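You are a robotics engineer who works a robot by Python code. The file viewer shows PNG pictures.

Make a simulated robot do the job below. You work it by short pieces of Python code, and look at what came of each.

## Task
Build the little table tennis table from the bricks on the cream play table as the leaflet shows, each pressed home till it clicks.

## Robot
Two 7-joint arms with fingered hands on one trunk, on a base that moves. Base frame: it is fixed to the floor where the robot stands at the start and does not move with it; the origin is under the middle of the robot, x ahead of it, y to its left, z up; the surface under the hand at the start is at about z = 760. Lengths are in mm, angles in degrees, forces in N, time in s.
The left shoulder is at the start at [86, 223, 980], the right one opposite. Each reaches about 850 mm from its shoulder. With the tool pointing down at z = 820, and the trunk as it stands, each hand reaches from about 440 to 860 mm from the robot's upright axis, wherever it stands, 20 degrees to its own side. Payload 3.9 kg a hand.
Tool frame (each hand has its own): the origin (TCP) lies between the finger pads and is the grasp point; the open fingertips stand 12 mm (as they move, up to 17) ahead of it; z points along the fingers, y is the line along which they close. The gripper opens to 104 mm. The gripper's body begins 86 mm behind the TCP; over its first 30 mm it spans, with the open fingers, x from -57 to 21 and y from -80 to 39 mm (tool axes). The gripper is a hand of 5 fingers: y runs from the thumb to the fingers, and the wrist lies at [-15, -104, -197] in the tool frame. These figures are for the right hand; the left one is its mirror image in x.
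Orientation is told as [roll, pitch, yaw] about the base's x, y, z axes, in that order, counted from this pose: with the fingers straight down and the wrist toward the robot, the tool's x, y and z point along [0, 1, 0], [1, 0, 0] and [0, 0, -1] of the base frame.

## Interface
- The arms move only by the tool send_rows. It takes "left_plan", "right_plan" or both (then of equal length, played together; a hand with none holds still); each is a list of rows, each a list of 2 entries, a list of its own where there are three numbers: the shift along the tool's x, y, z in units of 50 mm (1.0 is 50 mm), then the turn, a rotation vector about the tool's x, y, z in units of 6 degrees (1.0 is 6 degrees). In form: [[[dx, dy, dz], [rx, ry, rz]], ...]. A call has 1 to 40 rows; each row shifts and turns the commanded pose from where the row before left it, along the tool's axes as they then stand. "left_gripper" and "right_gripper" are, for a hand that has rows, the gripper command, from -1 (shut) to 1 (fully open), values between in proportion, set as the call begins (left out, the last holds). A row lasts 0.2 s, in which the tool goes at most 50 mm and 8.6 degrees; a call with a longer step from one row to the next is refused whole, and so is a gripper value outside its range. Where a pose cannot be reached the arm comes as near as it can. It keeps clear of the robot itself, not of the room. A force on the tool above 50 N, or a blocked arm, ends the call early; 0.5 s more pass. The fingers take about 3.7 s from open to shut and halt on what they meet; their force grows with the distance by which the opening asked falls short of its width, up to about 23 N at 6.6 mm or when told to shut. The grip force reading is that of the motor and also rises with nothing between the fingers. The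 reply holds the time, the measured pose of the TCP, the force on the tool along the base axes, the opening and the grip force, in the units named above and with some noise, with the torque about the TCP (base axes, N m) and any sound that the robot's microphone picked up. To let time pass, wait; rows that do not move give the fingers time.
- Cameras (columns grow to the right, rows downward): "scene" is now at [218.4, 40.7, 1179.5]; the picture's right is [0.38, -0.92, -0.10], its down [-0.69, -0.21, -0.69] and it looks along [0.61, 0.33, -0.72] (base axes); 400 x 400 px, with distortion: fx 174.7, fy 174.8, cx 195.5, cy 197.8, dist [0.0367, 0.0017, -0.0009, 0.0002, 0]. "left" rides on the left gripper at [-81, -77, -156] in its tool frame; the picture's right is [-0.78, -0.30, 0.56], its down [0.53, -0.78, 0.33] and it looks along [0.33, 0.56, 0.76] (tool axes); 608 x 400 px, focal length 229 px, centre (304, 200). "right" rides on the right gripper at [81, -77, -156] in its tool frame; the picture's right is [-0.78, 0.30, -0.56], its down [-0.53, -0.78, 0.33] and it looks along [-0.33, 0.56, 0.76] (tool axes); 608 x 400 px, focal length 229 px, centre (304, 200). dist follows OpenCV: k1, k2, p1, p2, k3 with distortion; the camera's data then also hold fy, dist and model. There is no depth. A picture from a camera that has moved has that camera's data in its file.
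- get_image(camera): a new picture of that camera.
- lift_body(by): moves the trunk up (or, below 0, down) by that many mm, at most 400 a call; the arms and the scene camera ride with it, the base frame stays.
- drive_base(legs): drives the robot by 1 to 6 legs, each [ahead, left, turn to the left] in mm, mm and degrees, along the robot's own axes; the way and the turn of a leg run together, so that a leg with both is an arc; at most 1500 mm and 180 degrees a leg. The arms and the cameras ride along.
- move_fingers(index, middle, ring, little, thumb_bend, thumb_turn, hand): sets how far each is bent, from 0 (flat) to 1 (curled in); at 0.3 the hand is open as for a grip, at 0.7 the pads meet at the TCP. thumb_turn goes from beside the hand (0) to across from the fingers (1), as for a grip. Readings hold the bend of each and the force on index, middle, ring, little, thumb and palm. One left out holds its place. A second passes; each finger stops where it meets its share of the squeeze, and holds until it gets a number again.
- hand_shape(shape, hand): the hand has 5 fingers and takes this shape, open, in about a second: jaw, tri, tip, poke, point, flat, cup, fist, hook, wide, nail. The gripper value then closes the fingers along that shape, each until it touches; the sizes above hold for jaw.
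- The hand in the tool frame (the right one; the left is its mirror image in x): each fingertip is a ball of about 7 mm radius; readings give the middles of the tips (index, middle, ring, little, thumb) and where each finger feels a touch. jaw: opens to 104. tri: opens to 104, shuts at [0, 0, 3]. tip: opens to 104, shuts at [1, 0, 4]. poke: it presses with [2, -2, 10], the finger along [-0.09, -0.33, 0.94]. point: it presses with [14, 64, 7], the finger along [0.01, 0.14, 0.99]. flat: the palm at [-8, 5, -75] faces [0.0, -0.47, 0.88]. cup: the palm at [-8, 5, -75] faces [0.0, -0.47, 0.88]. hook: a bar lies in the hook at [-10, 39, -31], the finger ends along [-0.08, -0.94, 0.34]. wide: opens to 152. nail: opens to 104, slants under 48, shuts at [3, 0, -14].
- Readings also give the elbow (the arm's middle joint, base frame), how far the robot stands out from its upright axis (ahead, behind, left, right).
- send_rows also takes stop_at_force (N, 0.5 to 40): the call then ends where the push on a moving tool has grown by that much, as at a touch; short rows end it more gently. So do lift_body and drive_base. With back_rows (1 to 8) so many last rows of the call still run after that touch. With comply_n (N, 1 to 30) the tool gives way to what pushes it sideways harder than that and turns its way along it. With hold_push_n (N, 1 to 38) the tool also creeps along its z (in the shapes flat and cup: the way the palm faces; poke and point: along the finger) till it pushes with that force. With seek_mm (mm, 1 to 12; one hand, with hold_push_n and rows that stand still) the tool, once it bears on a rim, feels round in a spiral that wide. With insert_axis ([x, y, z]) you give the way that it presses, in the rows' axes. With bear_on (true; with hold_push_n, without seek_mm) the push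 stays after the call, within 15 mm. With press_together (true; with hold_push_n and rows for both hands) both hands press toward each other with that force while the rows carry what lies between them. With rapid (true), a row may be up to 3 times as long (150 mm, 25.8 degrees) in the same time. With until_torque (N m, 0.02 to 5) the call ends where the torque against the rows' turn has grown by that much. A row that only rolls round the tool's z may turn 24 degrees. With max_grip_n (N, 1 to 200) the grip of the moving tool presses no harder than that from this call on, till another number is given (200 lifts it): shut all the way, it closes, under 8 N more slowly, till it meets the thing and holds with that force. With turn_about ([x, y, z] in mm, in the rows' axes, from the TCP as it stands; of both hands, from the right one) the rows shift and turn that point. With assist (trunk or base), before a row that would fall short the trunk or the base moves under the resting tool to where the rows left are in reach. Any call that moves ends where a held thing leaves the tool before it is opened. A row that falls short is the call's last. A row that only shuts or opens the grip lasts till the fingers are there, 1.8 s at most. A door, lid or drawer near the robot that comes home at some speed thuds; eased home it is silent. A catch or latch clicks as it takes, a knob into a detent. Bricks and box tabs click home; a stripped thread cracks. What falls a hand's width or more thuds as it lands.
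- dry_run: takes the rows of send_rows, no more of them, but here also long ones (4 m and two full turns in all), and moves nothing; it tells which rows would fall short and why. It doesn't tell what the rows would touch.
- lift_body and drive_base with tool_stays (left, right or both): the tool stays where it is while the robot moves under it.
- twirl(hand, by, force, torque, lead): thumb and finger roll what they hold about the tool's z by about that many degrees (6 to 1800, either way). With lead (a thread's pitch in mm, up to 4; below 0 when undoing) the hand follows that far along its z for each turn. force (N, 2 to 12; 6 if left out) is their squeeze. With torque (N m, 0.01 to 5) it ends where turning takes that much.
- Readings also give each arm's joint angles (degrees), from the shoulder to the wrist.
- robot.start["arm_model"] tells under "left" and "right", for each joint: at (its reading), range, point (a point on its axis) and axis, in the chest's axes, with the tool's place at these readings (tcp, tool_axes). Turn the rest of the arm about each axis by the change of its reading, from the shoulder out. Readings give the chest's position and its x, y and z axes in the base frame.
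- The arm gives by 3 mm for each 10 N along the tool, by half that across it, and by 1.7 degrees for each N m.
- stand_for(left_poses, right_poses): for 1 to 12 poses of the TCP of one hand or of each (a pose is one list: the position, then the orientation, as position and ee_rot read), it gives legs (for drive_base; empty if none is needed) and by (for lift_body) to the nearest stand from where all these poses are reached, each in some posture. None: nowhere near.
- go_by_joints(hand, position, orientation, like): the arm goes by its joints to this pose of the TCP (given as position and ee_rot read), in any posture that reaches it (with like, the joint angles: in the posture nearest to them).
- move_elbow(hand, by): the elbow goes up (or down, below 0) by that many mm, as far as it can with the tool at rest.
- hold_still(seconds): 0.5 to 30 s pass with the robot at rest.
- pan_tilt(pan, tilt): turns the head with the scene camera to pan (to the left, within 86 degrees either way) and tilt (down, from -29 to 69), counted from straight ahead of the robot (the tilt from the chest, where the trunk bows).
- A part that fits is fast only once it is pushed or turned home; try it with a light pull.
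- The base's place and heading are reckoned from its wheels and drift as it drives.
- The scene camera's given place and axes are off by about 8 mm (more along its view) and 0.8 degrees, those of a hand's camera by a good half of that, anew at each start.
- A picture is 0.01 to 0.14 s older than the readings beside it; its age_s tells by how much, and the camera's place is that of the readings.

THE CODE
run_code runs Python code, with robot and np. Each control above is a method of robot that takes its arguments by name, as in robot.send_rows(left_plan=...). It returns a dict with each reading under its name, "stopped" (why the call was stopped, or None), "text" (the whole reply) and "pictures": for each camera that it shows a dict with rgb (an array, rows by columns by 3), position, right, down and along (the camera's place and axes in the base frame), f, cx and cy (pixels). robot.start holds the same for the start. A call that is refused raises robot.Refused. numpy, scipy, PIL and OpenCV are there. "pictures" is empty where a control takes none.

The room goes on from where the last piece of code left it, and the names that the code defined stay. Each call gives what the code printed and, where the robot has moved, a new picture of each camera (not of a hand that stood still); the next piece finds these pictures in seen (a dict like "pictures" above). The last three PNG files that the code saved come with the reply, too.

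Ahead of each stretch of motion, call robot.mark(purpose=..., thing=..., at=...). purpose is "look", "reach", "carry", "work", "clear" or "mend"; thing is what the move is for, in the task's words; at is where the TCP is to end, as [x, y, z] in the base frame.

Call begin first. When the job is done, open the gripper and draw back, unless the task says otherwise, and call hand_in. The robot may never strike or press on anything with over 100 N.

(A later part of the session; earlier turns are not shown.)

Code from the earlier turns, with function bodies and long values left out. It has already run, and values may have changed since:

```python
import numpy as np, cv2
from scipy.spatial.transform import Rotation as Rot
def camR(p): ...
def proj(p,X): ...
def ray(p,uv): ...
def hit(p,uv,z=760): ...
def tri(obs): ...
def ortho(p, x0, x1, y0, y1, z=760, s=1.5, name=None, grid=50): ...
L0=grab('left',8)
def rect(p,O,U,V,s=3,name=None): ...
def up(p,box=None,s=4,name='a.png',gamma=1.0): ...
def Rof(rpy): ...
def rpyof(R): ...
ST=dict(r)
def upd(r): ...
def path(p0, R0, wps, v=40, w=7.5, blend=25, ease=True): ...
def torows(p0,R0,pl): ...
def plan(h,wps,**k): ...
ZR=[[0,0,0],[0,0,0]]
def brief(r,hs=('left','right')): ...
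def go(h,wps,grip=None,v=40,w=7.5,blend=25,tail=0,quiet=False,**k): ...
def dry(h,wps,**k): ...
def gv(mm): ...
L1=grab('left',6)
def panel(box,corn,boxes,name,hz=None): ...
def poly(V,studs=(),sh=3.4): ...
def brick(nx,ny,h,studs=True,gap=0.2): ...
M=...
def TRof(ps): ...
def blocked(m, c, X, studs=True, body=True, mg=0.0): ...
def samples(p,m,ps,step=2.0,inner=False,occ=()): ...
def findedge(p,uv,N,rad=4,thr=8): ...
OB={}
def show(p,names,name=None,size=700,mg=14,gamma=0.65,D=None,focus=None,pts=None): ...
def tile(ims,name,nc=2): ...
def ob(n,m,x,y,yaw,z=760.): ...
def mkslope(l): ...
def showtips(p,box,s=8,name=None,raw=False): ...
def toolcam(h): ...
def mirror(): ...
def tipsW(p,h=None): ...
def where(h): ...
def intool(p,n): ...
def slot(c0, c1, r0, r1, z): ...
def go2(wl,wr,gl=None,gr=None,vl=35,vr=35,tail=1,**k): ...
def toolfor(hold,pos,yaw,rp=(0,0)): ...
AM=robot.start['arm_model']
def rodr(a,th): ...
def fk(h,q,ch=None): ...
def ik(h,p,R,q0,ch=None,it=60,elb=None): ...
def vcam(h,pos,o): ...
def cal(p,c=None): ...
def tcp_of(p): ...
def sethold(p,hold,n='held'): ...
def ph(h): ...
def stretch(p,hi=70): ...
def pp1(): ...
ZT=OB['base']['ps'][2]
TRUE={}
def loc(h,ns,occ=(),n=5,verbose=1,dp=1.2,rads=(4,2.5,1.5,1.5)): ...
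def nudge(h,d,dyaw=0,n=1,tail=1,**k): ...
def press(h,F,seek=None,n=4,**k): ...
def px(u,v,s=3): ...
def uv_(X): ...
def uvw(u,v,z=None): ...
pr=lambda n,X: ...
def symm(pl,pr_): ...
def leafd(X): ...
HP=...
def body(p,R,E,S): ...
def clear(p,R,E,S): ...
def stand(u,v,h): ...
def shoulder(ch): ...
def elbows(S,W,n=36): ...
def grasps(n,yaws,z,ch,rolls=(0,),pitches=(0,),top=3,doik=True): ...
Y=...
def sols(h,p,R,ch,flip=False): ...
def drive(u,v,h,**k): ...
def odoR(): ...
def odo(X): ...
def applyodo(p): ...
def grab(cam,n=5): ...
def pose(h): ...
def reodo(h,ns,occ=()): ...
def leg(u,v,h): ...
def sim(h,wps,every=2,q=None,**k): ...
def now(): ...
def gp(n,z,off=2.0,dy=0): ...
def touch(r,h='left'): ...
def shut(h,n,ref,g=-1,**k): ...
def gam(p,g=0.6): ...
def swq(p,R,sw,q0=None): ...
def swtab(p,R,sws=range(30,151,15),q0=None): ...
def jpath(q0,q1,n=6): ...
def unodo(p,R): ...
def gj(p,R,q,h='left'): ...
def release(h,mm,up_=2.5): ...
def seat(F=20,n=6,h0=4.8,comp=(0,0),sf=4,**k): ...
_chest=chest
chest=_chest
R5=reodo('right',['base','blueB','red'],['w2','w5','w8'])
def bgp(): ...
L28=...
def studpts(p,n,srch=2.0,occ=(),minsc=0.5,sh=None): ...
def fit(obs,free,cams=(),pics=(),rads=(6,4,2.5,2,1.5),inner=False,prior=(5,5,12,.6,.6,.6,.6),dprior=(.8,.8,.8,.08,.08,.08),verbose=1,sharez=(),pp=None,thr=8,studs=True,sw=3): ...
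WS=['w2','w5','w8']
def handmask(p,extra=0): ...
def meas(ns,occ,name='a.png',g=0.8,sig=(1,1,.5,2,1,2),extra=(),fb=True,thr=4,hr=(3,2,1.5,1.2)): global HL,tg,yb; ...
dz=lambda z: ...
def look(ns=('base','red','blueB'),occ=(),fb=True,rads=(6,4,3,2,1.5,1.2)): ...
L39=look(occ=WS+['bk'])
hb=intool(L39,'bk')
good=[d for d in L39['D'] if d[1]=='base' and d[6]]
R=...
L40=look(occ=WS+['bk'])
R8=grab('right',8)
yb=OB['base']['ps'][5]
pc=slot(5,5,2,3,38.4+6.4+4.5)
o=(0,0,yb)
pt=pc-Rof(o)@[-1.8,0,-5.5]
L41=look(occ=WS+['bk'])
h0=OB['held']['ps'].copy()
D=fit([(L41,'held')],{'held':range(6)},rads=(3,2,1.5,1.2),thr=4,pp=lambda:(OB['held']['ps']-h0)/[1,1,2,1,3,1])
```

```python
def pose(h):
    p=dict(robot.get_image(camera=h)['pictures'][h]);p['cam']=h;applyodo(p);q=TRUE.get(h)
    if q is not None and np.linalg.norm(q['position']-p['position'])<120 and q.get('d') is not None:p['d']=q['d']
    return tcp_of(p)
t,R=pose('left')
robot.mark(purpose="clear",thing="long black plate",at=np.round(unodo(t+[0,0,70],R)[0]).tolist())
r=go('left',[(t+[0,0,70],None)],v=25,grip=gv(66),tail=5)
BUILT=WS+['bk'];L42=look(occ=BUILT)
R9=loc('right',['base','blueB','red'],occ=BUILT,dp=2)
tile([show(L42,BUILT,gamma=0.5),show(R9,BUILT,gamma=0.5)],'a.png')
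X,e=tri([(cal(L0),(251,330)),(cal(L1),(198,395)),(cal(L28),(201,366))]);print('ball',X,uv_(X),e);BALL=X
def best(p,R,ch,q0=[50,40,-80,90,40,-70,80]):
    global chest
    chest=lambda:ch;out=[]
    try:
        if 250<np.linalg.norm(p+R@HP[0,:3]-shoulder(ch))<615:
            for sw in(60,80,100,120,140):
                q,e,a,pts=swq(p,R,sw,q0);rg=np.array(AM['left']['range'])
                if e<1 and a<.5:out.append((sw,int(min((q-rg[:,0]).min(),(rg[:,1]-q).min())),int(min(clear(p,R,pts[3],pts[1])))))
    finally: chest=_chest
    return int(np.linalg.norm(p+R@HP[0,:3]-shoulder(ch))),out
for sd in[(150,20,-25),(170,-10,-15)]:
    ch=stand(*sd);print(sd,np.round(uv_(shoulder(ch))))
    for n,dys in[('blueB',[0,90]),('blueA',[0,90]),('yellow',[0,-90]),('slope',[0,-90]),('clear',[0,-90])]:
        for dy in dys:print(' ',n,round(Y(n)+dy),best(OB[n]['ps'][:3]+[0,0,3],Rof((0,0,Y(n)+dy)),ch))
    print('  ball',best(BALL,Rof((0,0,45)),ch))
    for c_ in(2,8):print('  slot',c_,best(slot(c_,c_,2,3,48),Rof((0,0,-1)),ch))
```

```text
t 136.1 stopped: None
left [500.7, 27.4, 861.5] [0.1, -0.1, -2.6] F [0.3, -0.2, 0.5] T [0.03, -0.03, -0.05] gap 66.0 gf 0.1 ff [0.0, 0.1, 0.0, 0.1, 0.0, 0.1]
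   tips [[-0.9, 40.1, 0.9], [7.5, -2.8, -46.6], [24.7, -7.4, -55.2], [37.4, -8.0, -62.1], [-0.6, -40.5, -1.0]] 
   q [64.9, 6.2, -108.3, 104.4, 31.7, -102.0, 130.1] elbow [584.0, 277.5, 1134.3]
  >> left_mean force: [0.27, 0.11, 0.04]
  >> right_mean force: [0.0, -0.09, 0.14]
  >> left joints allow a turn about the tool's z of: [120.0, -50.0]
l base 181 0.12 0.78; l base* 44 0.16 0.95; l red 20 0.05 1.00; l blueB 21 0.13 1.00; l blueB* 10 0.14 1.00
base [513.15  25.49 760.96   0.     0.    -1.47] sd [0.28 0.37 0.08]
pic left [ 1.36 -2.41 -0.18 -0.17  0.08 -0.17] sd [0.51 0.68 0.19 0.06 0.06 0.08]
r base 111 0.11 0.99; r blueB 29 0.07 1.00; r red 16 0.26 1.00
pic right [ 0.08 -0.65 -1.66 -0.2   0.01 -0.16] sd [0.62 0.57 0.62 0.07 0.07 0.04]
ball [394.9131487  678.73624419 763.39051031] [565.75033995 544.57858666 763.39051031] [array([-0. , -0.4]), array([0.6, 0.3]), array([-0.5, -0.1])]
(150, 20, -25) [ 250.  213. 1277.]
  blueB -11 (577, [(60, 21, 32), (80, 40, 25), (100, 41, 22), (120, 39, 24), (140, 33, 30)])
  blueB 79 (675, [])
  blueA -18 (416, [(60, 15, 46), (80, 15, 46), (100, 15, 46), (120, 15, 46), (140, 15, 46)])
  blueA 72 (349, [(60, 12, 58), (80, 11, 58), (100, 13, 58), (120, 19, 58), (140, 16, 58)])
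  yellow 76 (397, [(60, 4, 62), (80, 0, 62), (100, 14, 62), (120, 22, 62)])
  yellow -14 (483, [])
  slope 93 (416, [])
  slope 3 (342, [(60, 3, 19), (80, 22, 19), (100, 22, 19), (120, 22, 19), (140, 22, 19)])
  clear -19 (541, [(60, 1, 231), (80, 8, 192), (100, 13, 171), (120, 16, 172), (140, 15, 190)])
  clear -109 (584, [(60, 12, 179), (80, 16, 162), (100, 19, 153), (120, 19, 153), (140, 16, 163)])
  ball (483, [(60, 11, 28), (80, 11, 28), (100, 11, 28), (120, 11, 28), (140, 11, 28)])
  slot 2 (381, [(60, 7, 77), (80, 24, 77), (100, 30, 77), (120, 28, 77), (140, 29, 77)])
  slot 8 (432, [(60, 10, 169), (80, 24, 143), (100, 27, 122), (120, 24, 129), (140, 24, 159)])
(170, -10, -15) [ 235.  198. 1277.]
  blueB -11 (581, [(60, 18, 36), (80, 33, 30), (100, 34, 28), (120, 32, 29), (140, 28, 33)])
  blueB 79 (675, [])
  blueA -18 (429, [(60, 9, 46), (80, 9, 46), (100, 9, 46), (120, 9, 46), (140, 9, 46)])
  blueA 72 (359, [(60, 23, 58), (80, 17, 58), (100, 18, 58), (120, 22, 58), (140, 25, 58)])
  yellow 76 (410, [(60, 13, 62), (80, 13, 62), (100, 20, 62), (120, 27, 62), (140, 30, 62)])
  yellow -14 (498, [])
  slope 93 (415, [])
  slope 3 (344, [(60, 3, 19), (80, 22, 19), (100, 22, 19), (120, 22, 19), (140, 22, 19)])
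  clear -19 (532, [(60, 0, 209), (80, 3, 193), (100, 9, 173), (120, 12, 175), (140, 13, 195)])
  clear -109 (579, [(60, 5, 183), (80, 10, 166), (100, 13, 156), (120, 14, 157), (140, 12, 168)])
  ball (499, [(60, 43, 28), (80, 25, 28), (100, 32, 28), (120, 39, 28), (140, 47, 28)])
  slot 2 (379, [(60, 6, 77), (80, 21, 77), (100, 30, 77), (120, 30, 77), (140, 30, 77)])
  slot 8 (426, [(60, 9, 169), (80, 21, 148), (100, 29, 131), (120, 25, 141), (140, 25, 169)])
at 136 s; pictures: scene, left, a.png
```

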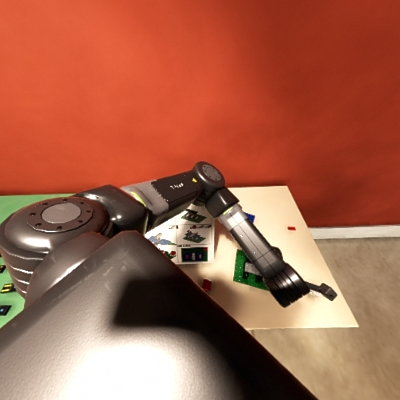

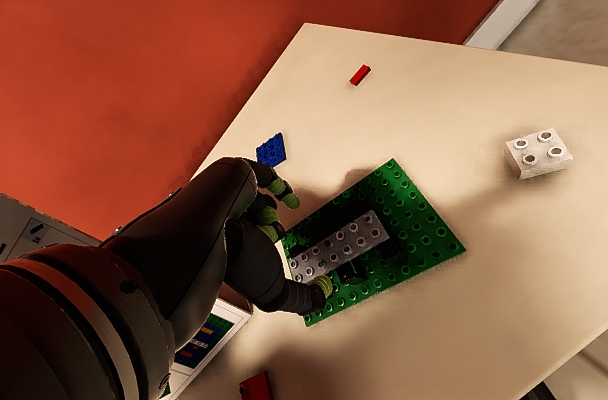

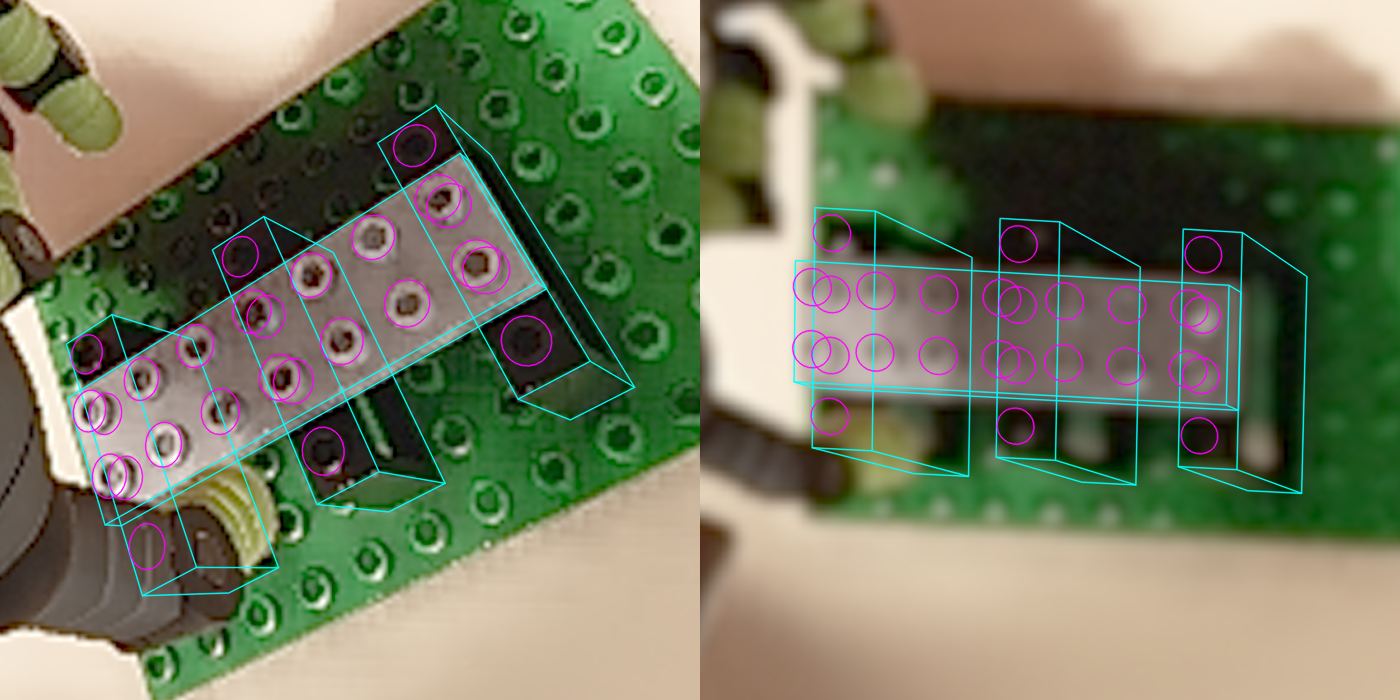

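```python
robot.mark(purpose="reach",thing="first blue plate",at=np.round(unodo(OB['blueB']['ps'][:3]+[0,0,3],R)[0]).tolist())
r=drive(170,-25,-18)
L43=reodo('left',['base','blueB','red'],BUILT);now()
b=OB['blueB']['ps'];o=(0,0,b[5]);wl=[(b[:3]+[-20,-10,95],o),(b[:3]+[0,0,45],o)]
sim('left',wl+[(b[:3]+[0,0,2],o)]);dry('left',wl+[(b[:3]+[0,0,2],o)]);show(L43,['base','blueB','red'],'a.png',D=L43['D']);
```

```text
leg [  14.  -183.4   24.3]
t 138.3 stopped: None
left [514.9, -8.0, 862.5] [0.3, -0.1, 22.7] F [-0.2, -0.2, 0.1] T [0.07, -0.01, 0.0] gap 66.0 gf 0.1 ff [0.1, 0.0, 0.0, 0.0, 0.0, 0.1]
   tips [[-0.9, 40.1, 0.9], [7.5, -2.8, -46.6], [24.7, -7.4, -55.2], [37.4, -8.0, -62.1], [-0.6, -40.5, -1.0]] 
   q [64.8, 6.1, -108.3, 104.3, 31.7, -102.0, 130.0] elbow [484.2, 252.7, 1133.1]
base uv [173. -27.   0.] -17.8 [142.0, 18.5, 1277.8] [-393.0, -2.0]
l base 118 0.28 0.64; l base* 30 0.14 0.87; l blueB 34 0.07 1.00; l blueB* 15 0.14 0.97; l red 28 0.07 1.00
pic left [-2.19 -4.95  0.18 -0.11 -0.08 -1.21] sd [0.19 0.2  0.21 0.04 0.04 0.02]
ODO [-1.97 -0.25 -0.59]
tcp [511.5  -9.  861. ] [ 0.2 -0.  22.2] uv [ 489. -149.  861.] elbow uv [ 536.  111. 1133.] clear [125. 366.] chest z 1277.8
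0 [ 505. -147.  861.] [  66.    8. -109.  104.   31.  -98.  127.] err 0 0 el [ 537.  117. 1141.] wr [ 399. -140. 1058.] clear [129. 365.]
2 [ 574. -139.  859.] [  71.   16. -110.  101.   30.  -82.  114.] err 0 0 el [ 555.  155. 1170.] wr [ 471. -114. 1056.] clear [135. 311.]
4 [ 650. -131.  857.] [  75.   21. -112.   92.   32.  -62.   98.] err 0 0 el [ 563.  184. 1193.] wr [ 555.  -85. 1055.] clear [108. 232.]
6 [ 718. -123.  843.] [  76.   22. -114.   78.   39.  -43.   81.] err 0 0 el [ 565.  187. 1198.] wr [ 632.  -62. 1040.] clear [ 58. 163.]
8 [ 736. -120.  778.] [  69.   17. -115.   63.   37.  -34.   79.] err 0 0 el [ 551.  163. 1157.] wr [650. -59. 976.] clear [ 31. 145.]
9 [ 736. -120.  763.] [  67.   15. -115.   59.   37.  -33.   79.] err 0 0 el [ 546.  156. 1147.] wr [650. -59. 960.] clear [ 28. 145.]
every row is in reach
left fingertips at the last pose, as now bent (base frame): [[782.0, 81.0, 765.0], [742.0, 97.0, 812.0], [741.0, 114.0, 820.0], [742.0, 126.0, 827.0], [703.0, 96.0, 766.0]]
at 138 s; pictures: scene, right, left, a.png
```

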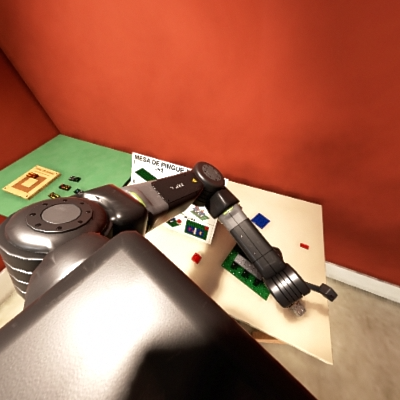

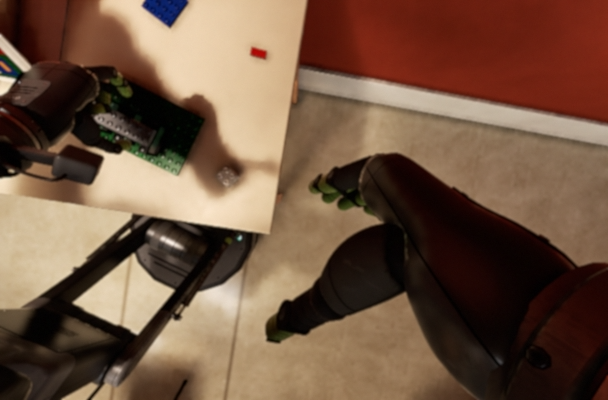

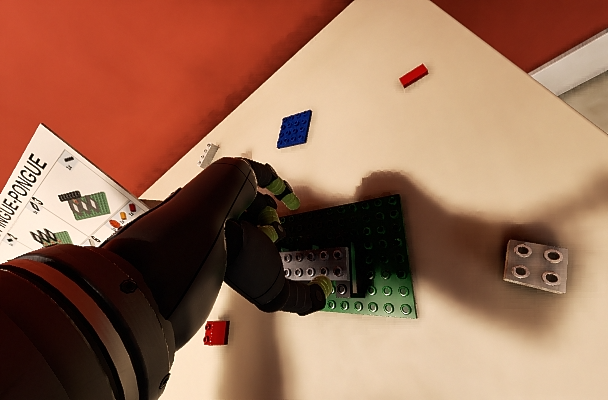

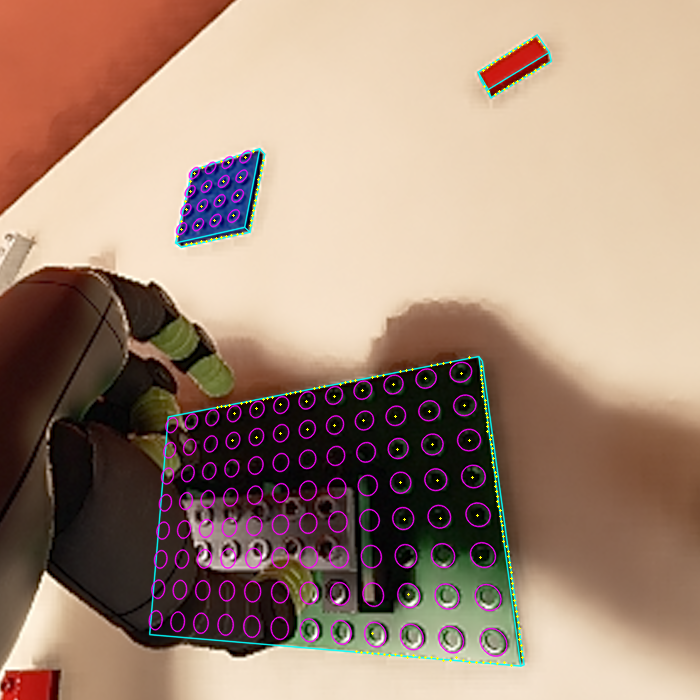

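```python
o=(0,-1,b[5]);r=go('left',[(b[:3]+[-20,-10,95],o),(b[:3]+[0,0,30],o)],tail=2,quiet=True);now()
def locon(n,others=(),g=0.85,free=False,name='a.png',thr=5,rads=(5,3,2,1.5,1.2)):
    p=grab('left',8);p['mask']=handmask(p,4);p['mask2']=p['mask'];q=gam(p,g)
    q['D']=fit([(q,k) for k in[n]+list(others)],{n:[0,1,5]} if free else {},pics=[q],dprior=(2.5,2.5,1.2,.1,.1,.25),rads=rads,thr=thr);TRUE['left']=q
    tb,Rb=TRof(OB[n]['ps']);print('tips in part frame',np.round((tipsW(q)[[0,4]]-tb)@Rb,1).tolist())
    if name:show(q,[n],name,D=q['D'],pts=tipsW(q)[[0,4]],mg=35,size=800,gamma=0.6)
    return q
L44=locon('blueB',['red'],name='b.png')
pg_=b[:3]+[0,0,9]-Rof(o)@[-0.8,-0.2,0]
r=go('left',[(pg_+[0,0,12],o),(pg_-[0,0,5],o)],v=5,stop_at_force=3,quiet=True);print(r['stopped']);now()
r=press('left',4,n=3)
L45=locon('blueB',['red'])
```

```text
tcp [740.8  87.  791.9] [  0.1  -0.7 -11.3] uv [ 736. -119.  792.] elbow uv [ 558.  170. 1166.] clear [ 33. 146.] chest z 1278.9
l blueB 59 0.16 0.92; l blueB* 14 0.14 0.89; l red 66 0.07 1.00
pic left [ 1.03 -0.38 -0.28 -0.07  0.05  0.01] sd [0.3  0.3  0.2  0.06 0.09 0.04]
tips in part frame [[41.0, -0.6, 30.0], [-39.6, -0.2, 31.0]]
stopped in row 7 (left hand): the force on the tool changed by as much as was asked; the commanded pose now lies on the row's line, as far along as the tool got
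tcp [741.9  86.9 768.5] [  0.   -1.2 -11.2] uv [ 737. -120.  769.] elbow uv [ 550.  171. 1149.] clear [ 26. 146.] chest z 1278.9
t 144.5 stopped: None
left [743.5, 87.2, 770.0] [0.1, -1.3, -10.8] F [-0.4, -1.0, 4.6] T [0.02, 0.15, 0.02] gap 65.7 gf 0.1 ff [0.0, 0.0, 0.0, 0.0, 4.0, 0.0]
   tips [[-0.9, 40.1, 0.9], [7.5, -2.8, -46.6], [24.7, -7.4, -55.2], [37.4, -8.0, -62.1], [0.4, -40.2, -0.9]] 
   q [67.0, 15.9, -114.2, 61.2, 33.1, -33.9, 81.0] elbow [479.9, 311.4, 1146.8]
  >> left_mean force: [-0.1, 0.03, 1.82]
  >> left_touch: [-, -, -, -, [5.0, -43.6, 8.3]]
  >> right_mean force: [0.0, -0.06, -0.05]
  >> left joints allow a turn about the tool's z of: [30.0, -70.0]
l blueB 53 0.16 0.89; l blueB* 10 0.23 0.65; l red 73 0.07 1.00
pic left [ 0.77  0.5  -1.08 -0.06  0.03 -0.19] sd [0.27 0.32 0.21 0.07 0.09 0.04]
tips in part frame [[40.6, -2.1, 7.6], [-39.7, -0.4, 7.7]]
at 145 s; pictures: scene, left, b.png, a.png
```

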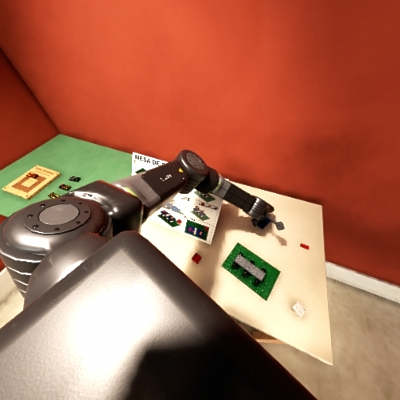

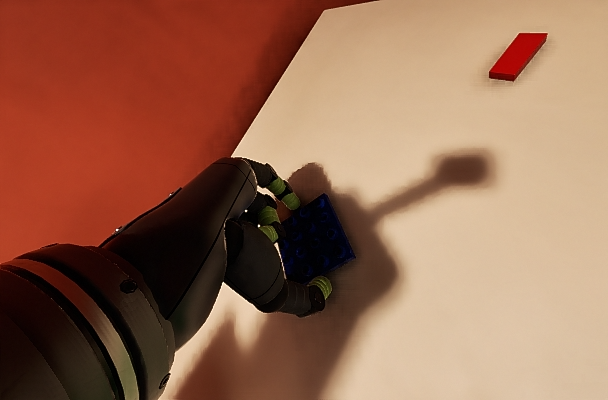

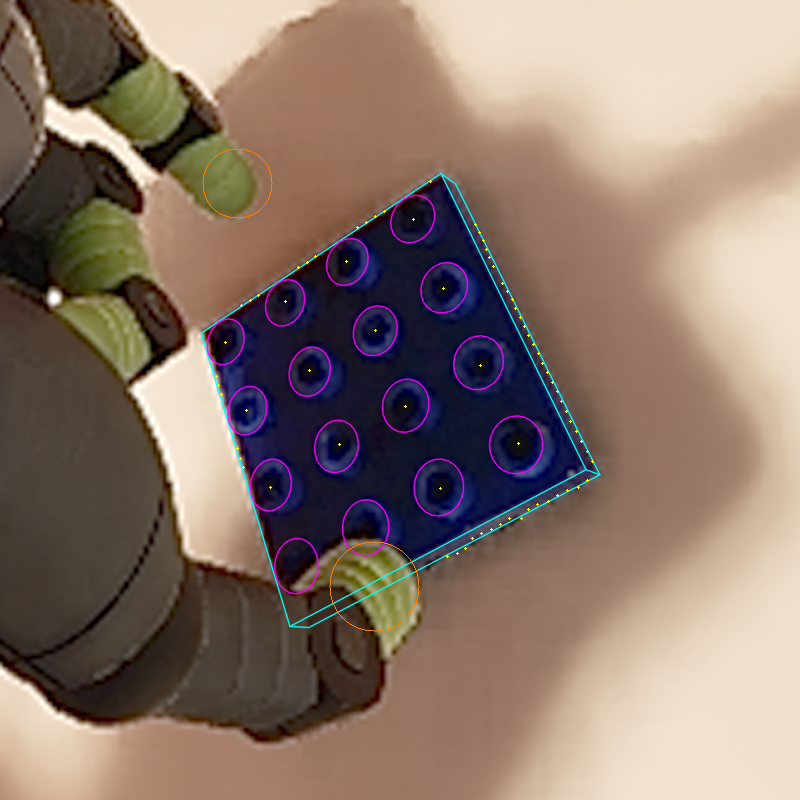

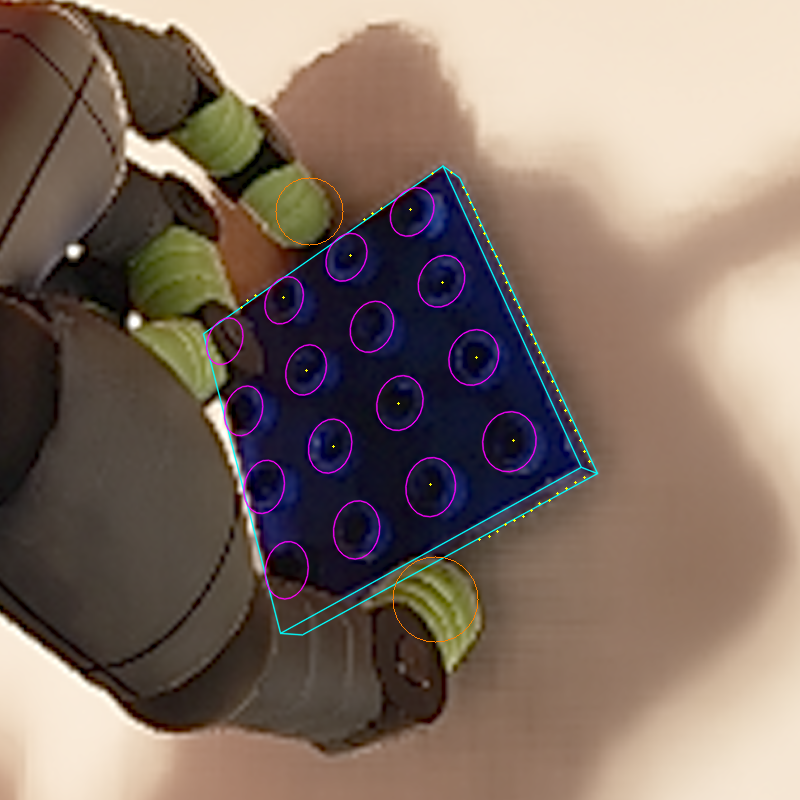

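```python
r=press('left',9,n=3)
for g_ in(62.5,59):
    r=upd(robot.send_rows(left_plan=[ZR]*4,left_gripper=gv(g_),hold_push_n=9,max_grip_n=12));brief(r,['left'])
L46=locon('blueB',['red'],free=True)
```

```text
t 145.4 stopped: None
left [743.0, 87.0, 769.6] [0.2, -0.9, -10.9] F [-1.7, 0.6, 9.1] T [0.14, 0.38, 0.01] gap 65.6 gf 0.0 ff [0.0, 0.0, 0.1, 0.1, 9.1, 0.0]
   tips [[-0.9, 40.1, 0.9], [7.5, -2.8, -46.6], [24.7, -7.4, -55.2], [37.4, -8.0, -62.1], [0.4, -40.2, -0.9]] 
   q [67.0, 15.7, -114.3, 60.7, 34.0, -33.7, 80.3] elbow [480.4, 308.5, 1149.2]
  >> left_mean force: [-0.65, 0.0, 7.41]
  >> left_touch: [-, -, -, -, [4.7, -41.7, 8.2]]
  >> right_mean force: [0.02, 0.38, 0.04]
  >> left joints allow a turn about the tool's z of: [30.0, -70.0]
t 146.4 stopped: None
left [742.8, 88.2, 767.9] [0.1, -1.2, -11.1] F [-3.0, 1.0, 7.7] T [0.05, 0.14, -0.04] gap 64.5 gf 4.8 ff [3.3, 0.0, 0.0, 0.0, 8.5, 0.0]
   tips [[0.0, 34.9, -1.5], [8.0, -2.6, -54.2], [25.5, -6.8, -61.6], [36.2, -7.2, -66.9], [0.5, -37.3, -1.6]] 
   q [66.8, 15.8, -114.1, 60.8, 33.2, -33.7, 80.8] elbow [479.3, 306.7, 1146.9]
  >> left_mean force: [-3.1, 0.99, 8.11]
  >> left_touch: [[0.6, 31.9, 2.1], -, -, -, [1.6, -34.1, 4.6]]
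  >> right_mean force: [-0.13, -0.23, 0.1]
  >> left joints allow a turn about the tool's z of: [30.0, -70.0]
t 147.4 stopped: None
left [742.6, 88.2, 767.8] [0.0, -1.3, -11.0] F [-1.8, 0.5, 7.8] T [0.04, 0.09, 0.01] gap 64.5 gf 5.2 ff [3.8, 0.1, 0.0, 0.0, 7.9, 0.0]
   tips [[0.0, 34.9, -1.5], [8.3, -3.0, -52.7], [25.2, -6.0, -59.5], [36.8, -7.6, -66.4], [-0.7, -36.1, -3.2]] 
   q [66.7, 15.8, -114.1, 60.9, 33.0, -33.7, 80.8] elbow [479.3, 306.7, 1146.9]
  >> left_mean force: [-2.64, 0.96, 8.71]
  >> left_touch: [[0.3, 31.9, 1.8], -, -, -, [1.4, -34.1, 3.5]]
  >> right_mean force: [-0.06, 0.02, -0.43]
  >> left joints allow a turn about the tool's z of: [30.0, -70.0]
l blueB 52 0.07 0.94; l blueB* 8 0.19 0.81; l red 73 0.05 1.00
blueB [740.91  86.14 760.96   0.     0.   -11.91] sd [0.54 0.28 0.19]
pic left [-0.12 -0.82  0.07 -0.05  0.07 -0.2 ] sd [0.46 0.44 0.34 0.07 0.09 0.15]
tips in part frame [[35.1, -0.9, 8.7], [-35.9, -1.8, 9.0]]
at 147 s; pictures: scene, a.png
```

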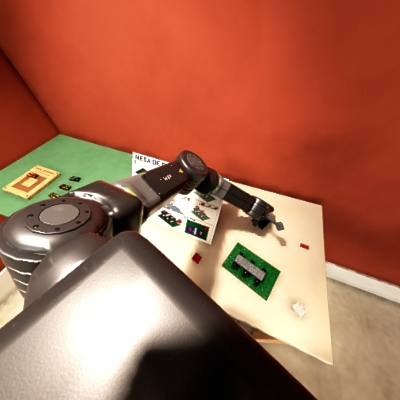

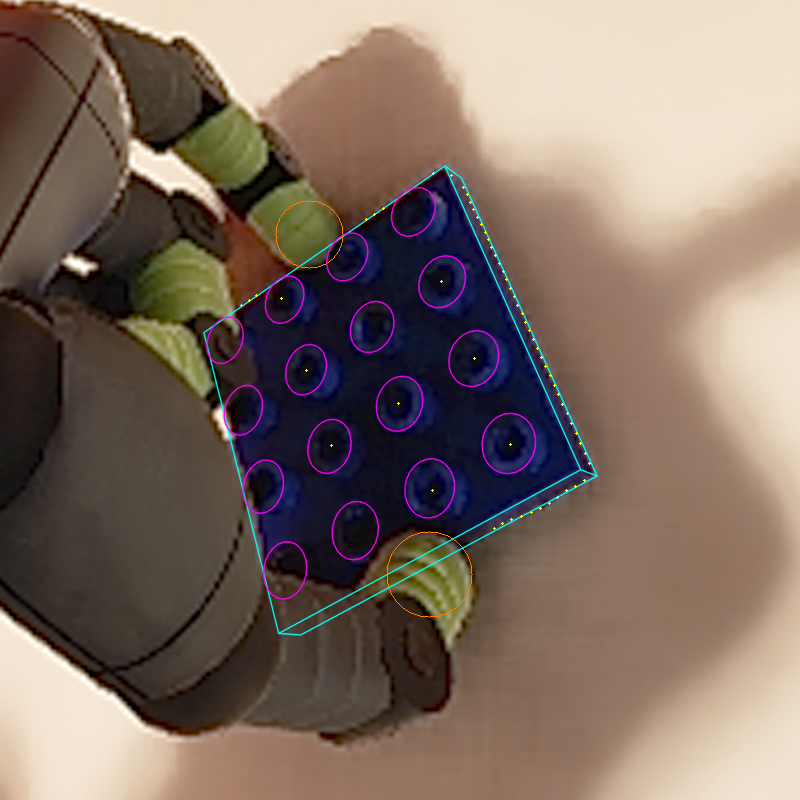

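```python
t,R=pose('left');R2=Rof(rpyof(R)+[0,2.0,0]);rv=(np.degrees(Rot.from_matrix(R.T@R2).as_rotvec())/6/2).tolist()
r=upd(robot.send_rows(left_plan=[[[0,0,0],rv]]*2+[ZR]*3,hold_push_n=14));brief(r,['left'])
r=upd(robot.send_rows(left_plan=[ZR]*3,left_gripper=-1,hold_push_n=14,max_grip_n=12));brief(r,['left'])
```

```text
t 148.8 stopped: None
left [742.6, 87.0, 767.1] [-0.1, 0.2, -10.6] F [-2.4, 1.6, 14.1] T [0.03, 0.09, 0.05] gap 64.4 gf 5.2 ff [6.4, 0.1, 0.0, 0.0, 11.3, 0.0]
   tips [[0.3, 34.9, -2.4], [8.3, -3.0, -52.7], [25.2, -6.0, -59.5], [36.8, -7.6, -66.4], [-0.7, -38.2, -2.1]] 
   q [67.2, 14.9, -114.6, 59.0, 37.7, -33.0, 77.6] elbow [484.0, 299.4, 1147.5]
  >> left_mean force: [-2.65, 1.01, 12.74]
  >> left_touch: [[-1.6, 32.9, 2.5], -, -, -, [2.3, -35.1, 2.5]]
  >> right_mean force: [0.12, -0.09, -0.19]
  >> left joints allow a turn about the tool's z of: [20.0, -60.0]
t 149.7 stopped: None
left [742.8, 86.9, 766.9] [-0.1, 0.3, -10.5] F [-0.6, 0.5, 12.9] T [-0.02, 0.03, 0.06] gap 64.3 gf 5.3 ff [7.0, 0.0, 0.0, 0.0, 9.4, 0.1]
   tips [[0.3, 34.9, -2.4], [8.3, -3.0, -52.7], [25.2, -6.0, -59.5], [36.8, -7.6, -66.4], [-0.1, -36.3, -3.3]] 
   q [67.1, 14.9, -114.5, 58.9, 37.8, -33.1, 77.5] elbow [484.1, 300.0, 1147.0]
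  >> left_mean force: [-1.53, 0.51, 13.41]
  >> left_touch: [[-2.2, 33.7, 3.1], -, -, -, [2.4, -35.4, 4.7]]
  >> right_mean force: [-0.16, -0.16, 0.36]
  >> left joints allow a turn about the tool's z of: [20.0, -60.0]
at 150 s; pictures: scene
```

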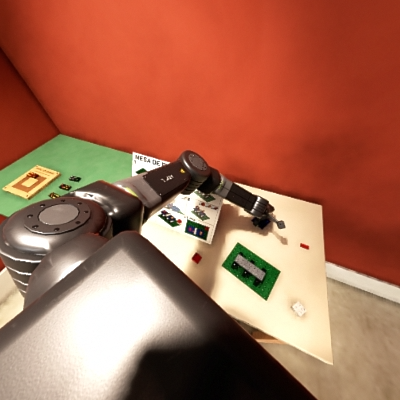

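```python
L47=locon('blueB',['red'],free=True,name='b.png');OB['held'].update(m=M['blue'],ps=OB['blueB']['ps'].copy(),inner=False,bias=1);HL=intool(L47,'held');ph(HL)
SL=(6,9,1,4,44.8);tg=slot(*SL);yb=OB['base']['ps'][5]
robot.mark(purpose="carry",thing="first blue plate",at=np.round(unodo(tg+[0,0,6],R)[0]).tolist())
t,R=pose('left');r=go('left',[(t+[0,0,14],None)],v=4,tail=3)
def inhand(name='a.png',sig=(1.5,1.5,2,3,3,3),g=0.8,thr=4,rads=(4,3,2,1.5,1.2)):
    global HL
    p=grab('left',8);p['mask2']=handmask(p);p['d']=TRUE['left']['d'].copy();sethold(p,HL);q=gam(p,g);h0=OB['held']['ps'].copy()
    D=fit([(q,'held')],{'held':range(6)},rads=rads,thr=thr,pp=lambda:(OB['held']['ps']-h0)/np.array(sig));HL=intool(p,'held');ph(HL)
    show(q,['held'],name,D=D,pts=tipsW(p)[[0,4]],mg=30,size=800,gamma=0.55);return p
L48=inhand()
```

```text
l blueB 53 0.09 0.94; l blueB* 8 0.40 0.69; l red 76 0.05 1.00
blueB [740.83  86.38 760.96   0.     0.   -11.64] sd [0.52 0.28 0.2 ]
pic left [ 0.74 -1.03  0.24 -0.02  0.04 -0.22] sd [0.45 0.42 0.35 0.08 0.1  0.15]
tips in part frame [[36.0, -0.7, 8.2], [-35.2, -1.6, 9.5]]
in tool [ 1.26 -1.03  6.  ] obj rpy at tool ref [ 0.2  -0.38 -0.44]
t 151.4 stopped: stopped in row 8 (left hand): the held thing left the tool; the commanded pose is now the measured one
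left [743.3, 88.1, 773.8] [0.0, 0.6, -10.6] F [-0.2, -0.1, 0.4] T [0.03, 0.0, -0.02] gap 55.1 gf 0.0 ff [0.0, 0.1, 0.0, 0.0, 0.0, 0.0]
   tips [[0.1, 32.9, -8.1], [7.7, -4.3, -47.6], [24.9, -6.5, -55.7], [36.1, -7.9, -63.3], [0.0, -35.6, -9.0]] 
   q [67.8, 15.8, -114.0, 61.0, 37.8, -34.4, 77.3] elbow [483.9, 311.1, 1152.0]
  >> left_mean force: [-0.32, 0.51, -0.81]
  >> right_mean force: [0.05, -0.17, 0.1]
  >> left joints allow a turn about the tool's z of: [20.0, -70.0]
  >> stopped in row 8 (left hand): the held thing left the tool; the commanded pose is now the measured one
l held 68 0.05 0.99; l held* 3 0.38 0.50
held [741.83  86.87 759.7    1.36   1.93 -11.56] sd [0.24 0.14 0.41 0.34 0.39 0.15]
in tool [ 1.16  0.35 12.99] obj rpy at tool ref [ 1.39  1.35 -0.28]
at 153 s; pictures: scene, left, b.png, a.png
```

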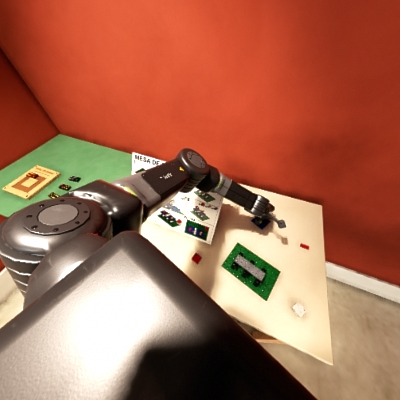

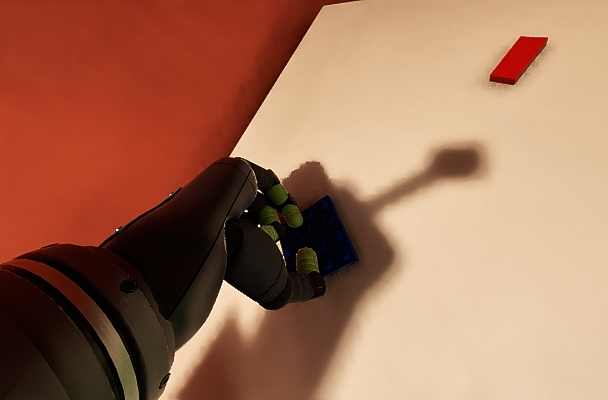

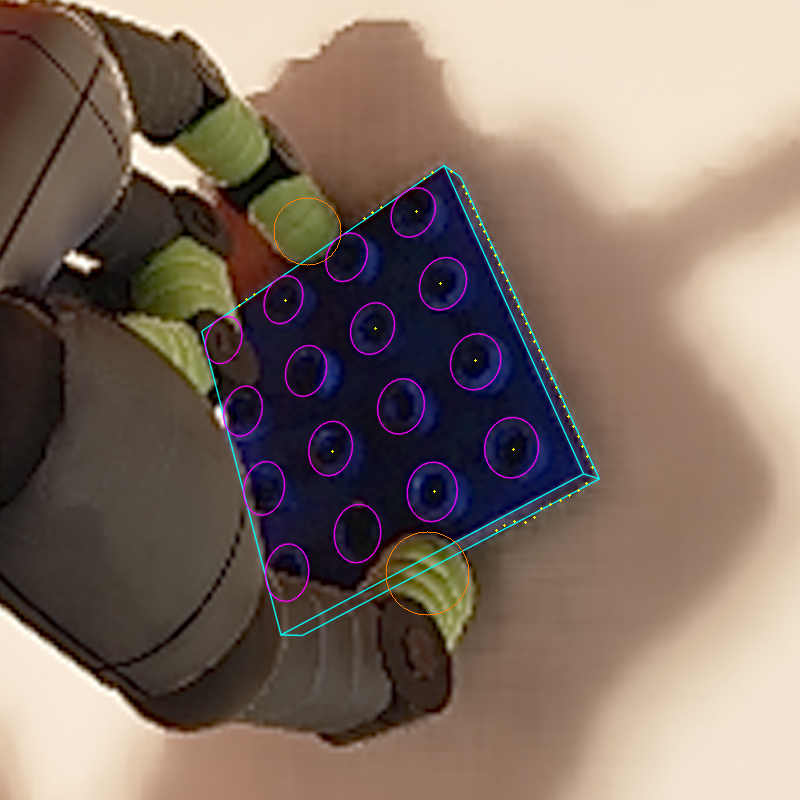

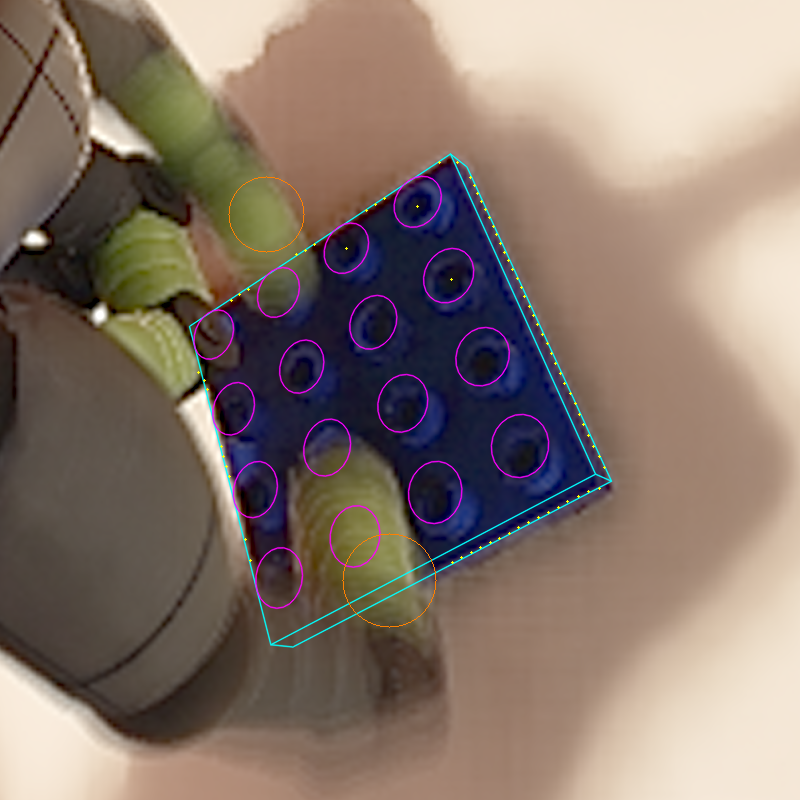

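```python
robot.mark(purpose="mend",thing="first blue plate",at=np.round(unodo(b[:3]+[10,0,-3],R)[0]).tolist())
def cgrip(n,dyaw=0,pitch=4.6):
    ps=OB[n]['ps'];o=(0,pitch,ps[5]+dyaw);Rb=Rot.from_euler('z',o[2],degrees=True).as_matrix();th=np.array(ST['left_fingertips'][4]) if abs(ST['left_finger_gap']-45)<3 else np.array([-1.5,-29.8,-15])
    return ps[:3]+Rb@[-18.3,0,14]-Rof(o)@th,o
pg_,o=cgrip('blueB')
r=go('left',[(pg_+[0,0,13],o)],v=4,w=2,grip=gv(45),tail=4)
L49=locon('blueB',['red'],free=True)
```

```text
t 155.1 stopped: None
left [753.0, 86.8, 773.1] [0.0, 4.3, -11.1] F [-0.9, 0.0, -0.3] T [0.0, 0.01, -0.02] gap 44.2 gf 0.1 ff [0.1, 0.0, 0.0, 0.0, 0.0, 0.0]
   tips [[-0.6, 29.2, -13.3], [7.7, -3.3, -47.0], [24.6, -7.1, -54.7], [36.5, -7.9, -62.1], [-0.7, -30.3, -14.6]] 
   q [69.0, 12.8, -115.0, 54.4, 51.9, -32.8, 65.1] elbow [491.0, 290.8, 1153.7]
  >> left_mean force: [0.0, 0.3, 0.08]
  >> right_mean force: [-0.03, -0.07, -0.4]
  >> left joints allow a turn about the tool's z of: [10.0, -60.0]
l blueB 74 0.11 1.00; l blueB* 11 0.14 0.91; l red 76 0.06 1.00
blueB [740.39  86.22 760.96   0.     0.   -12.23] sd [0.51 0.22 0.17]
pic left [ 0.39 -0.57 -1.61 -0.06  0.04 -0.22] sd [0.44 0.39 0.23 0.06 0.09 0.14]
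tips in part frame [[41.4, 0.5, 23.5], [-17.9, -0.0, 29.3]]
at 155 s; pictures: scene, left, a.png
```

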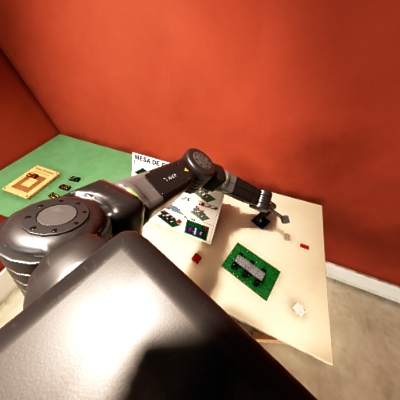

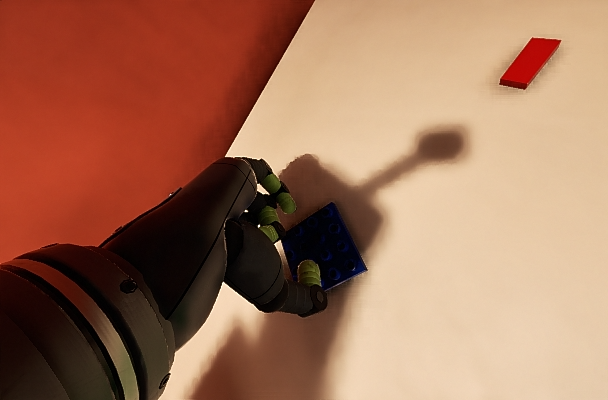

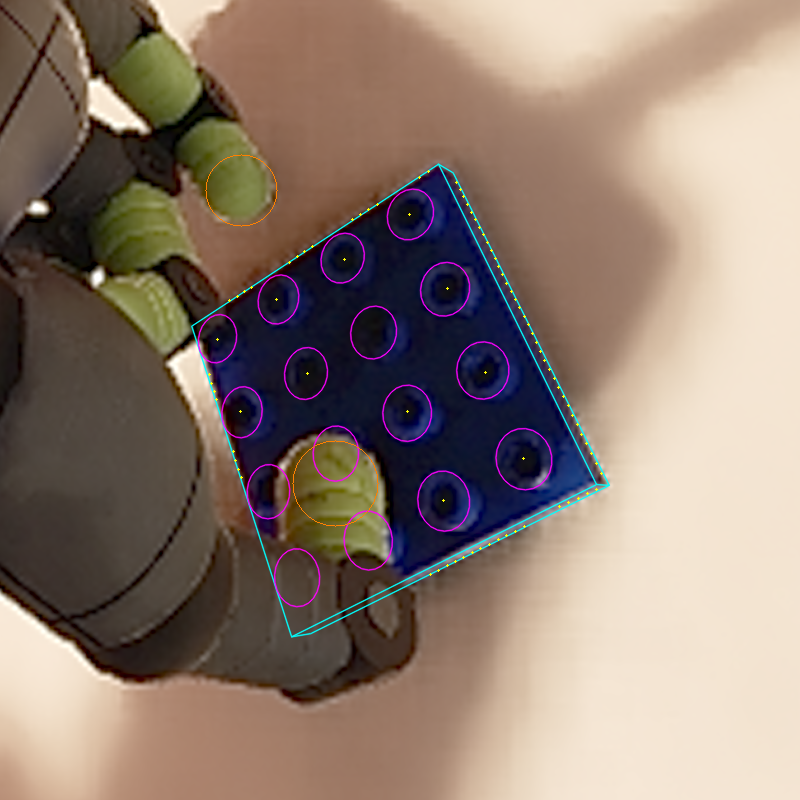

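```python
pg_,o=cgrip('blueB');sim('left',[(pg_,o)],every=1)
r=go('left',[(pg_+[0,0,8],o),(pg_-[0,0,4],o)],v=4,stop_at_force=3,quiet=True);print(r['stopped']);now()
r=press('left',5,n=4)
L50=locon('blueB',['red'],free=True)
def touchin(r,p,n):
    t,R=tcp_of(p);tb,Rb=TRof(OB[n]['ps']);return [None if c is None else np.round((t+R@np.array(c)-tb)@Rb,1).tolist() for c in (touch(r) or [])]
print(touchin(r,L50,'blueB'))
```

```text
0 [ 745. -124.  758.] [  67.   10. -115.   49.   55.  -30.   61.] err 0 0 el [ 542.  133. 1145.] wr [675. -69. 963.] clear [ 27. 131.]
stopped in row 7 (left hand): the force on the tool changed by as much as was asked; the commanded pose now lies on the row's line, as far along as the tool got
tcp [751.4  84.4 759. ] [  0.3   5.  -12.3] uv [ 746. -125.  759.] elbow uv [ 547.  138. 1145.] clear [ 26. 130.] chest z 1278.8
t 158.1 stopped: None
left [753.3, 88.1, 758.6] [0.3, 5.0, -11.4] F [-0.9, 0.0, 6.3] T [-0.04, 0.16, 0.0] gap 44.8 gf 0.1 ff [0.1, 0.1, 0.0, 0.1, 5.0, 0.0]
   tips [[-0.6, 29.2, -13.3], [7.7, -3.3, -47.0], [24.6, -7.1, -54.7], [36.5, -7.9, -62.1], [-0.7, -30.3, -14.6]] 
   q [66.9, 11.1, -114.6, 50.0, 54.1, -31.2, 61.4] elbow [487.4, 279.9, 1142.2]
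  >> left_mean force: [-0.11, 0.12, 1.86]
  >> left_touch: [-, -, -, -, [-6.6, -32.2, -8.7]]
  >> right_mean force: [0.13, 0.07, -0.11]
  >> left joints allow a turn about the tool's z of: [10.0, -50.0]
l blueB 59 0.09 0.85; l blueB* 9 0.18 0.83; l red 84 0.09 1.00
blueB [739.48  87.47 760.96   0.     0.   -12.34] sd [0.48 0.24 0.18]
pic left [ 0.04 -1.77  1.77  0.03  0.02 -0.13] sd [0.42 0.36 0.27 0.07 0.1  0.13]
tips in part frame [[41.3, -0.2, 10.1], [-17.8, -0.5, 16.4]]
[None, None, None, None, [-20.2, -6.4, 10.7]]
at 158 s; pictures: scene, left, a.png
```

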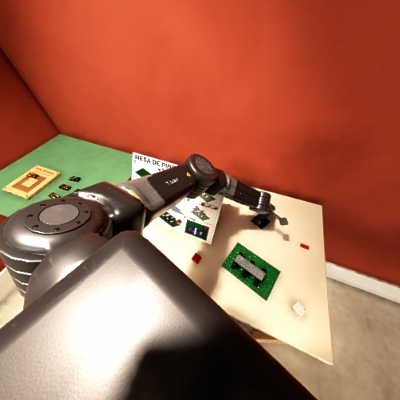

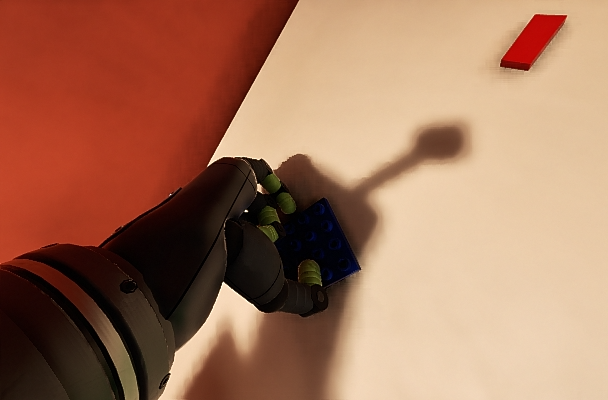

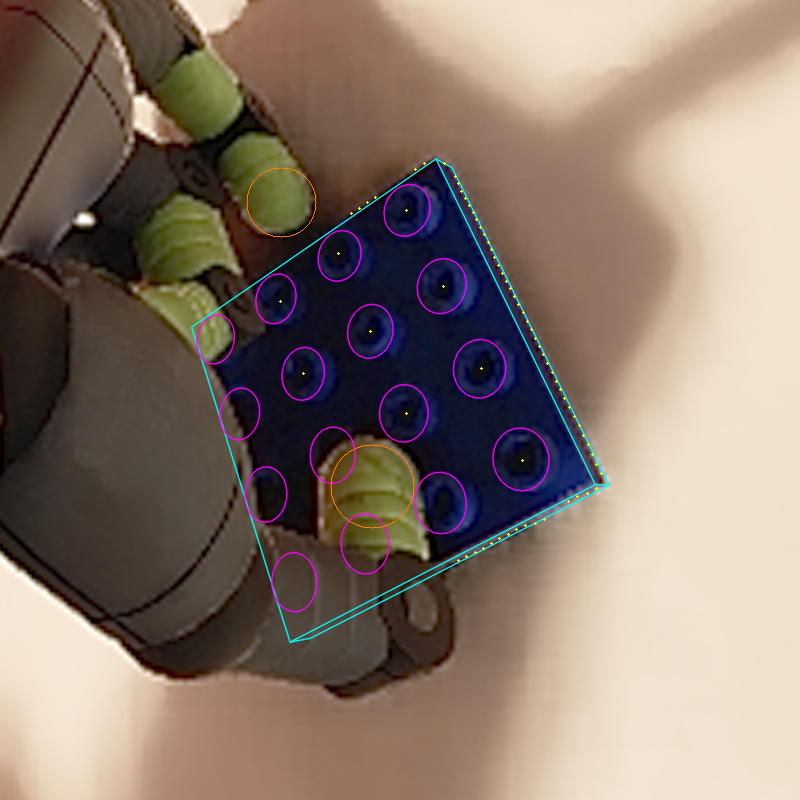

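```python
import inspect
q=locon('blueB',free=True,name='a.png')
from PIL import Image
ps=grab('scene',4); Image.fromarray(np.clip(ps['rgb'],0,255).astype('uint8')).resize((800,800),Image.BICUBIC).save('b.png')
Image.fromarray(np.clip(q['rgb'],0,255).astype('uint8')).resize((1216,800),Image.BICUBIC).save('c.png')
print(OB['blueB']['ps']); print(ST['text'])
```

```text
l blueB 59 0.09 0.85; l blueB* 9 0.20 0.83
blueB [739.41  89.52 760.96   0.     0.   -12.21] sd [2.54 2.54 0.28]
pic left [0.1  0.09 1.95 0.02 0.03 0.  ] sd [2.5  2.5  0.34 0.1  0.1  0.25]
tips in part frame [[41.3, -0.3, 10.2], [-17.9, -0.6, 16.6]]
[739.4053622   89.51847341 760.95866907   0.           0.         -12.20861404]
time_s: 158.1
left_position: [753.3, 88.1, 758.6]
left_ee_rot: [0.3, 5.0, -11.4]
left_ft_force: [-0.9, 0.0, 6.3]
left_mean force: [-0.11, 0.12, 1.86]
left_ft_torque: [-0.04, 0.16, 0.0]
left_finger_gap: 44.8
left_gripper_force: 0.1
left_shape: nail
left_bend: [0.61, 0.93, 0.95, 0.96, 0.4, 1.0]
left_finger forces: [0.1, 0.1, 0.0, 0.1, 5.0, 0.0]
left_fingertips: [[-0.6, 29.2, -13.3], [7.7, -3.3, -47.0], [24.6, -7.1, -54.7], [36.5, -7.9, -62.1], [-0.7, -30.3, -14.6]]
left_touch: [-, -, -, -, [-6.6, -32.2, -8.7]]
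left_joint angles: [66.9, 11.1, -114.6, 50.0, 54.1, -31.2, 61.4]
left_elbow: [487.4, 279.9, 1142.2]
right_position: [491.3, -317.0, 1057.6]
right_ee_rot: [20.2, 35.1, 3.6]
right_ft_force: [-1.0, 0.9, 0.2]
right_mean force: [0.13, 0.07, -0.11]
right_ft_torque: [0.0, 0.01, 0.01]
right_finger_gap: 103.5
right_gripper_force: 0.0
right_shape: jaw
right_bend: [0.3, 0.3, 0.3, 0.3, 0.3, 0.97]
right_finger forces: [0.1, 0.1, 0.2, 0.1, 0.1, 0.0]
right_fingertips: [[5.8, 57.6, 3.2], [-11.3, 58.7, 4.5], [-28.5, 58.3, 0.1], [-42.7, 56.8, -18.8], [0.6, -59.8, 2.1]]
right_joint angles: [66.1, 79.5, -65.6, 110.6, -80.7, 82.3, -143.9]
right_elbow: [240.1, -518.4, 1256.3]
left joints allow a turn about the tool's z of: [10.0, -50.0]
trunk travel left (down, up): [-394.0, -3.0]
robot x, y, heading: [173.4, 21.4, -1.9]
stands out: [649.0, 298.0, 346.0, 612.0]
chest position: [142.1, 21.8, 1279.3]
chest axes: [[0.9995, -0.0311, -0.0005], [0.0311, 0.9995, 0.0016], [0.0005, -0.0016, 1.0]]
head pan, tilt: [39.9, 52.0]
at 158 s; pictures: a.png, b.png, c.png
```

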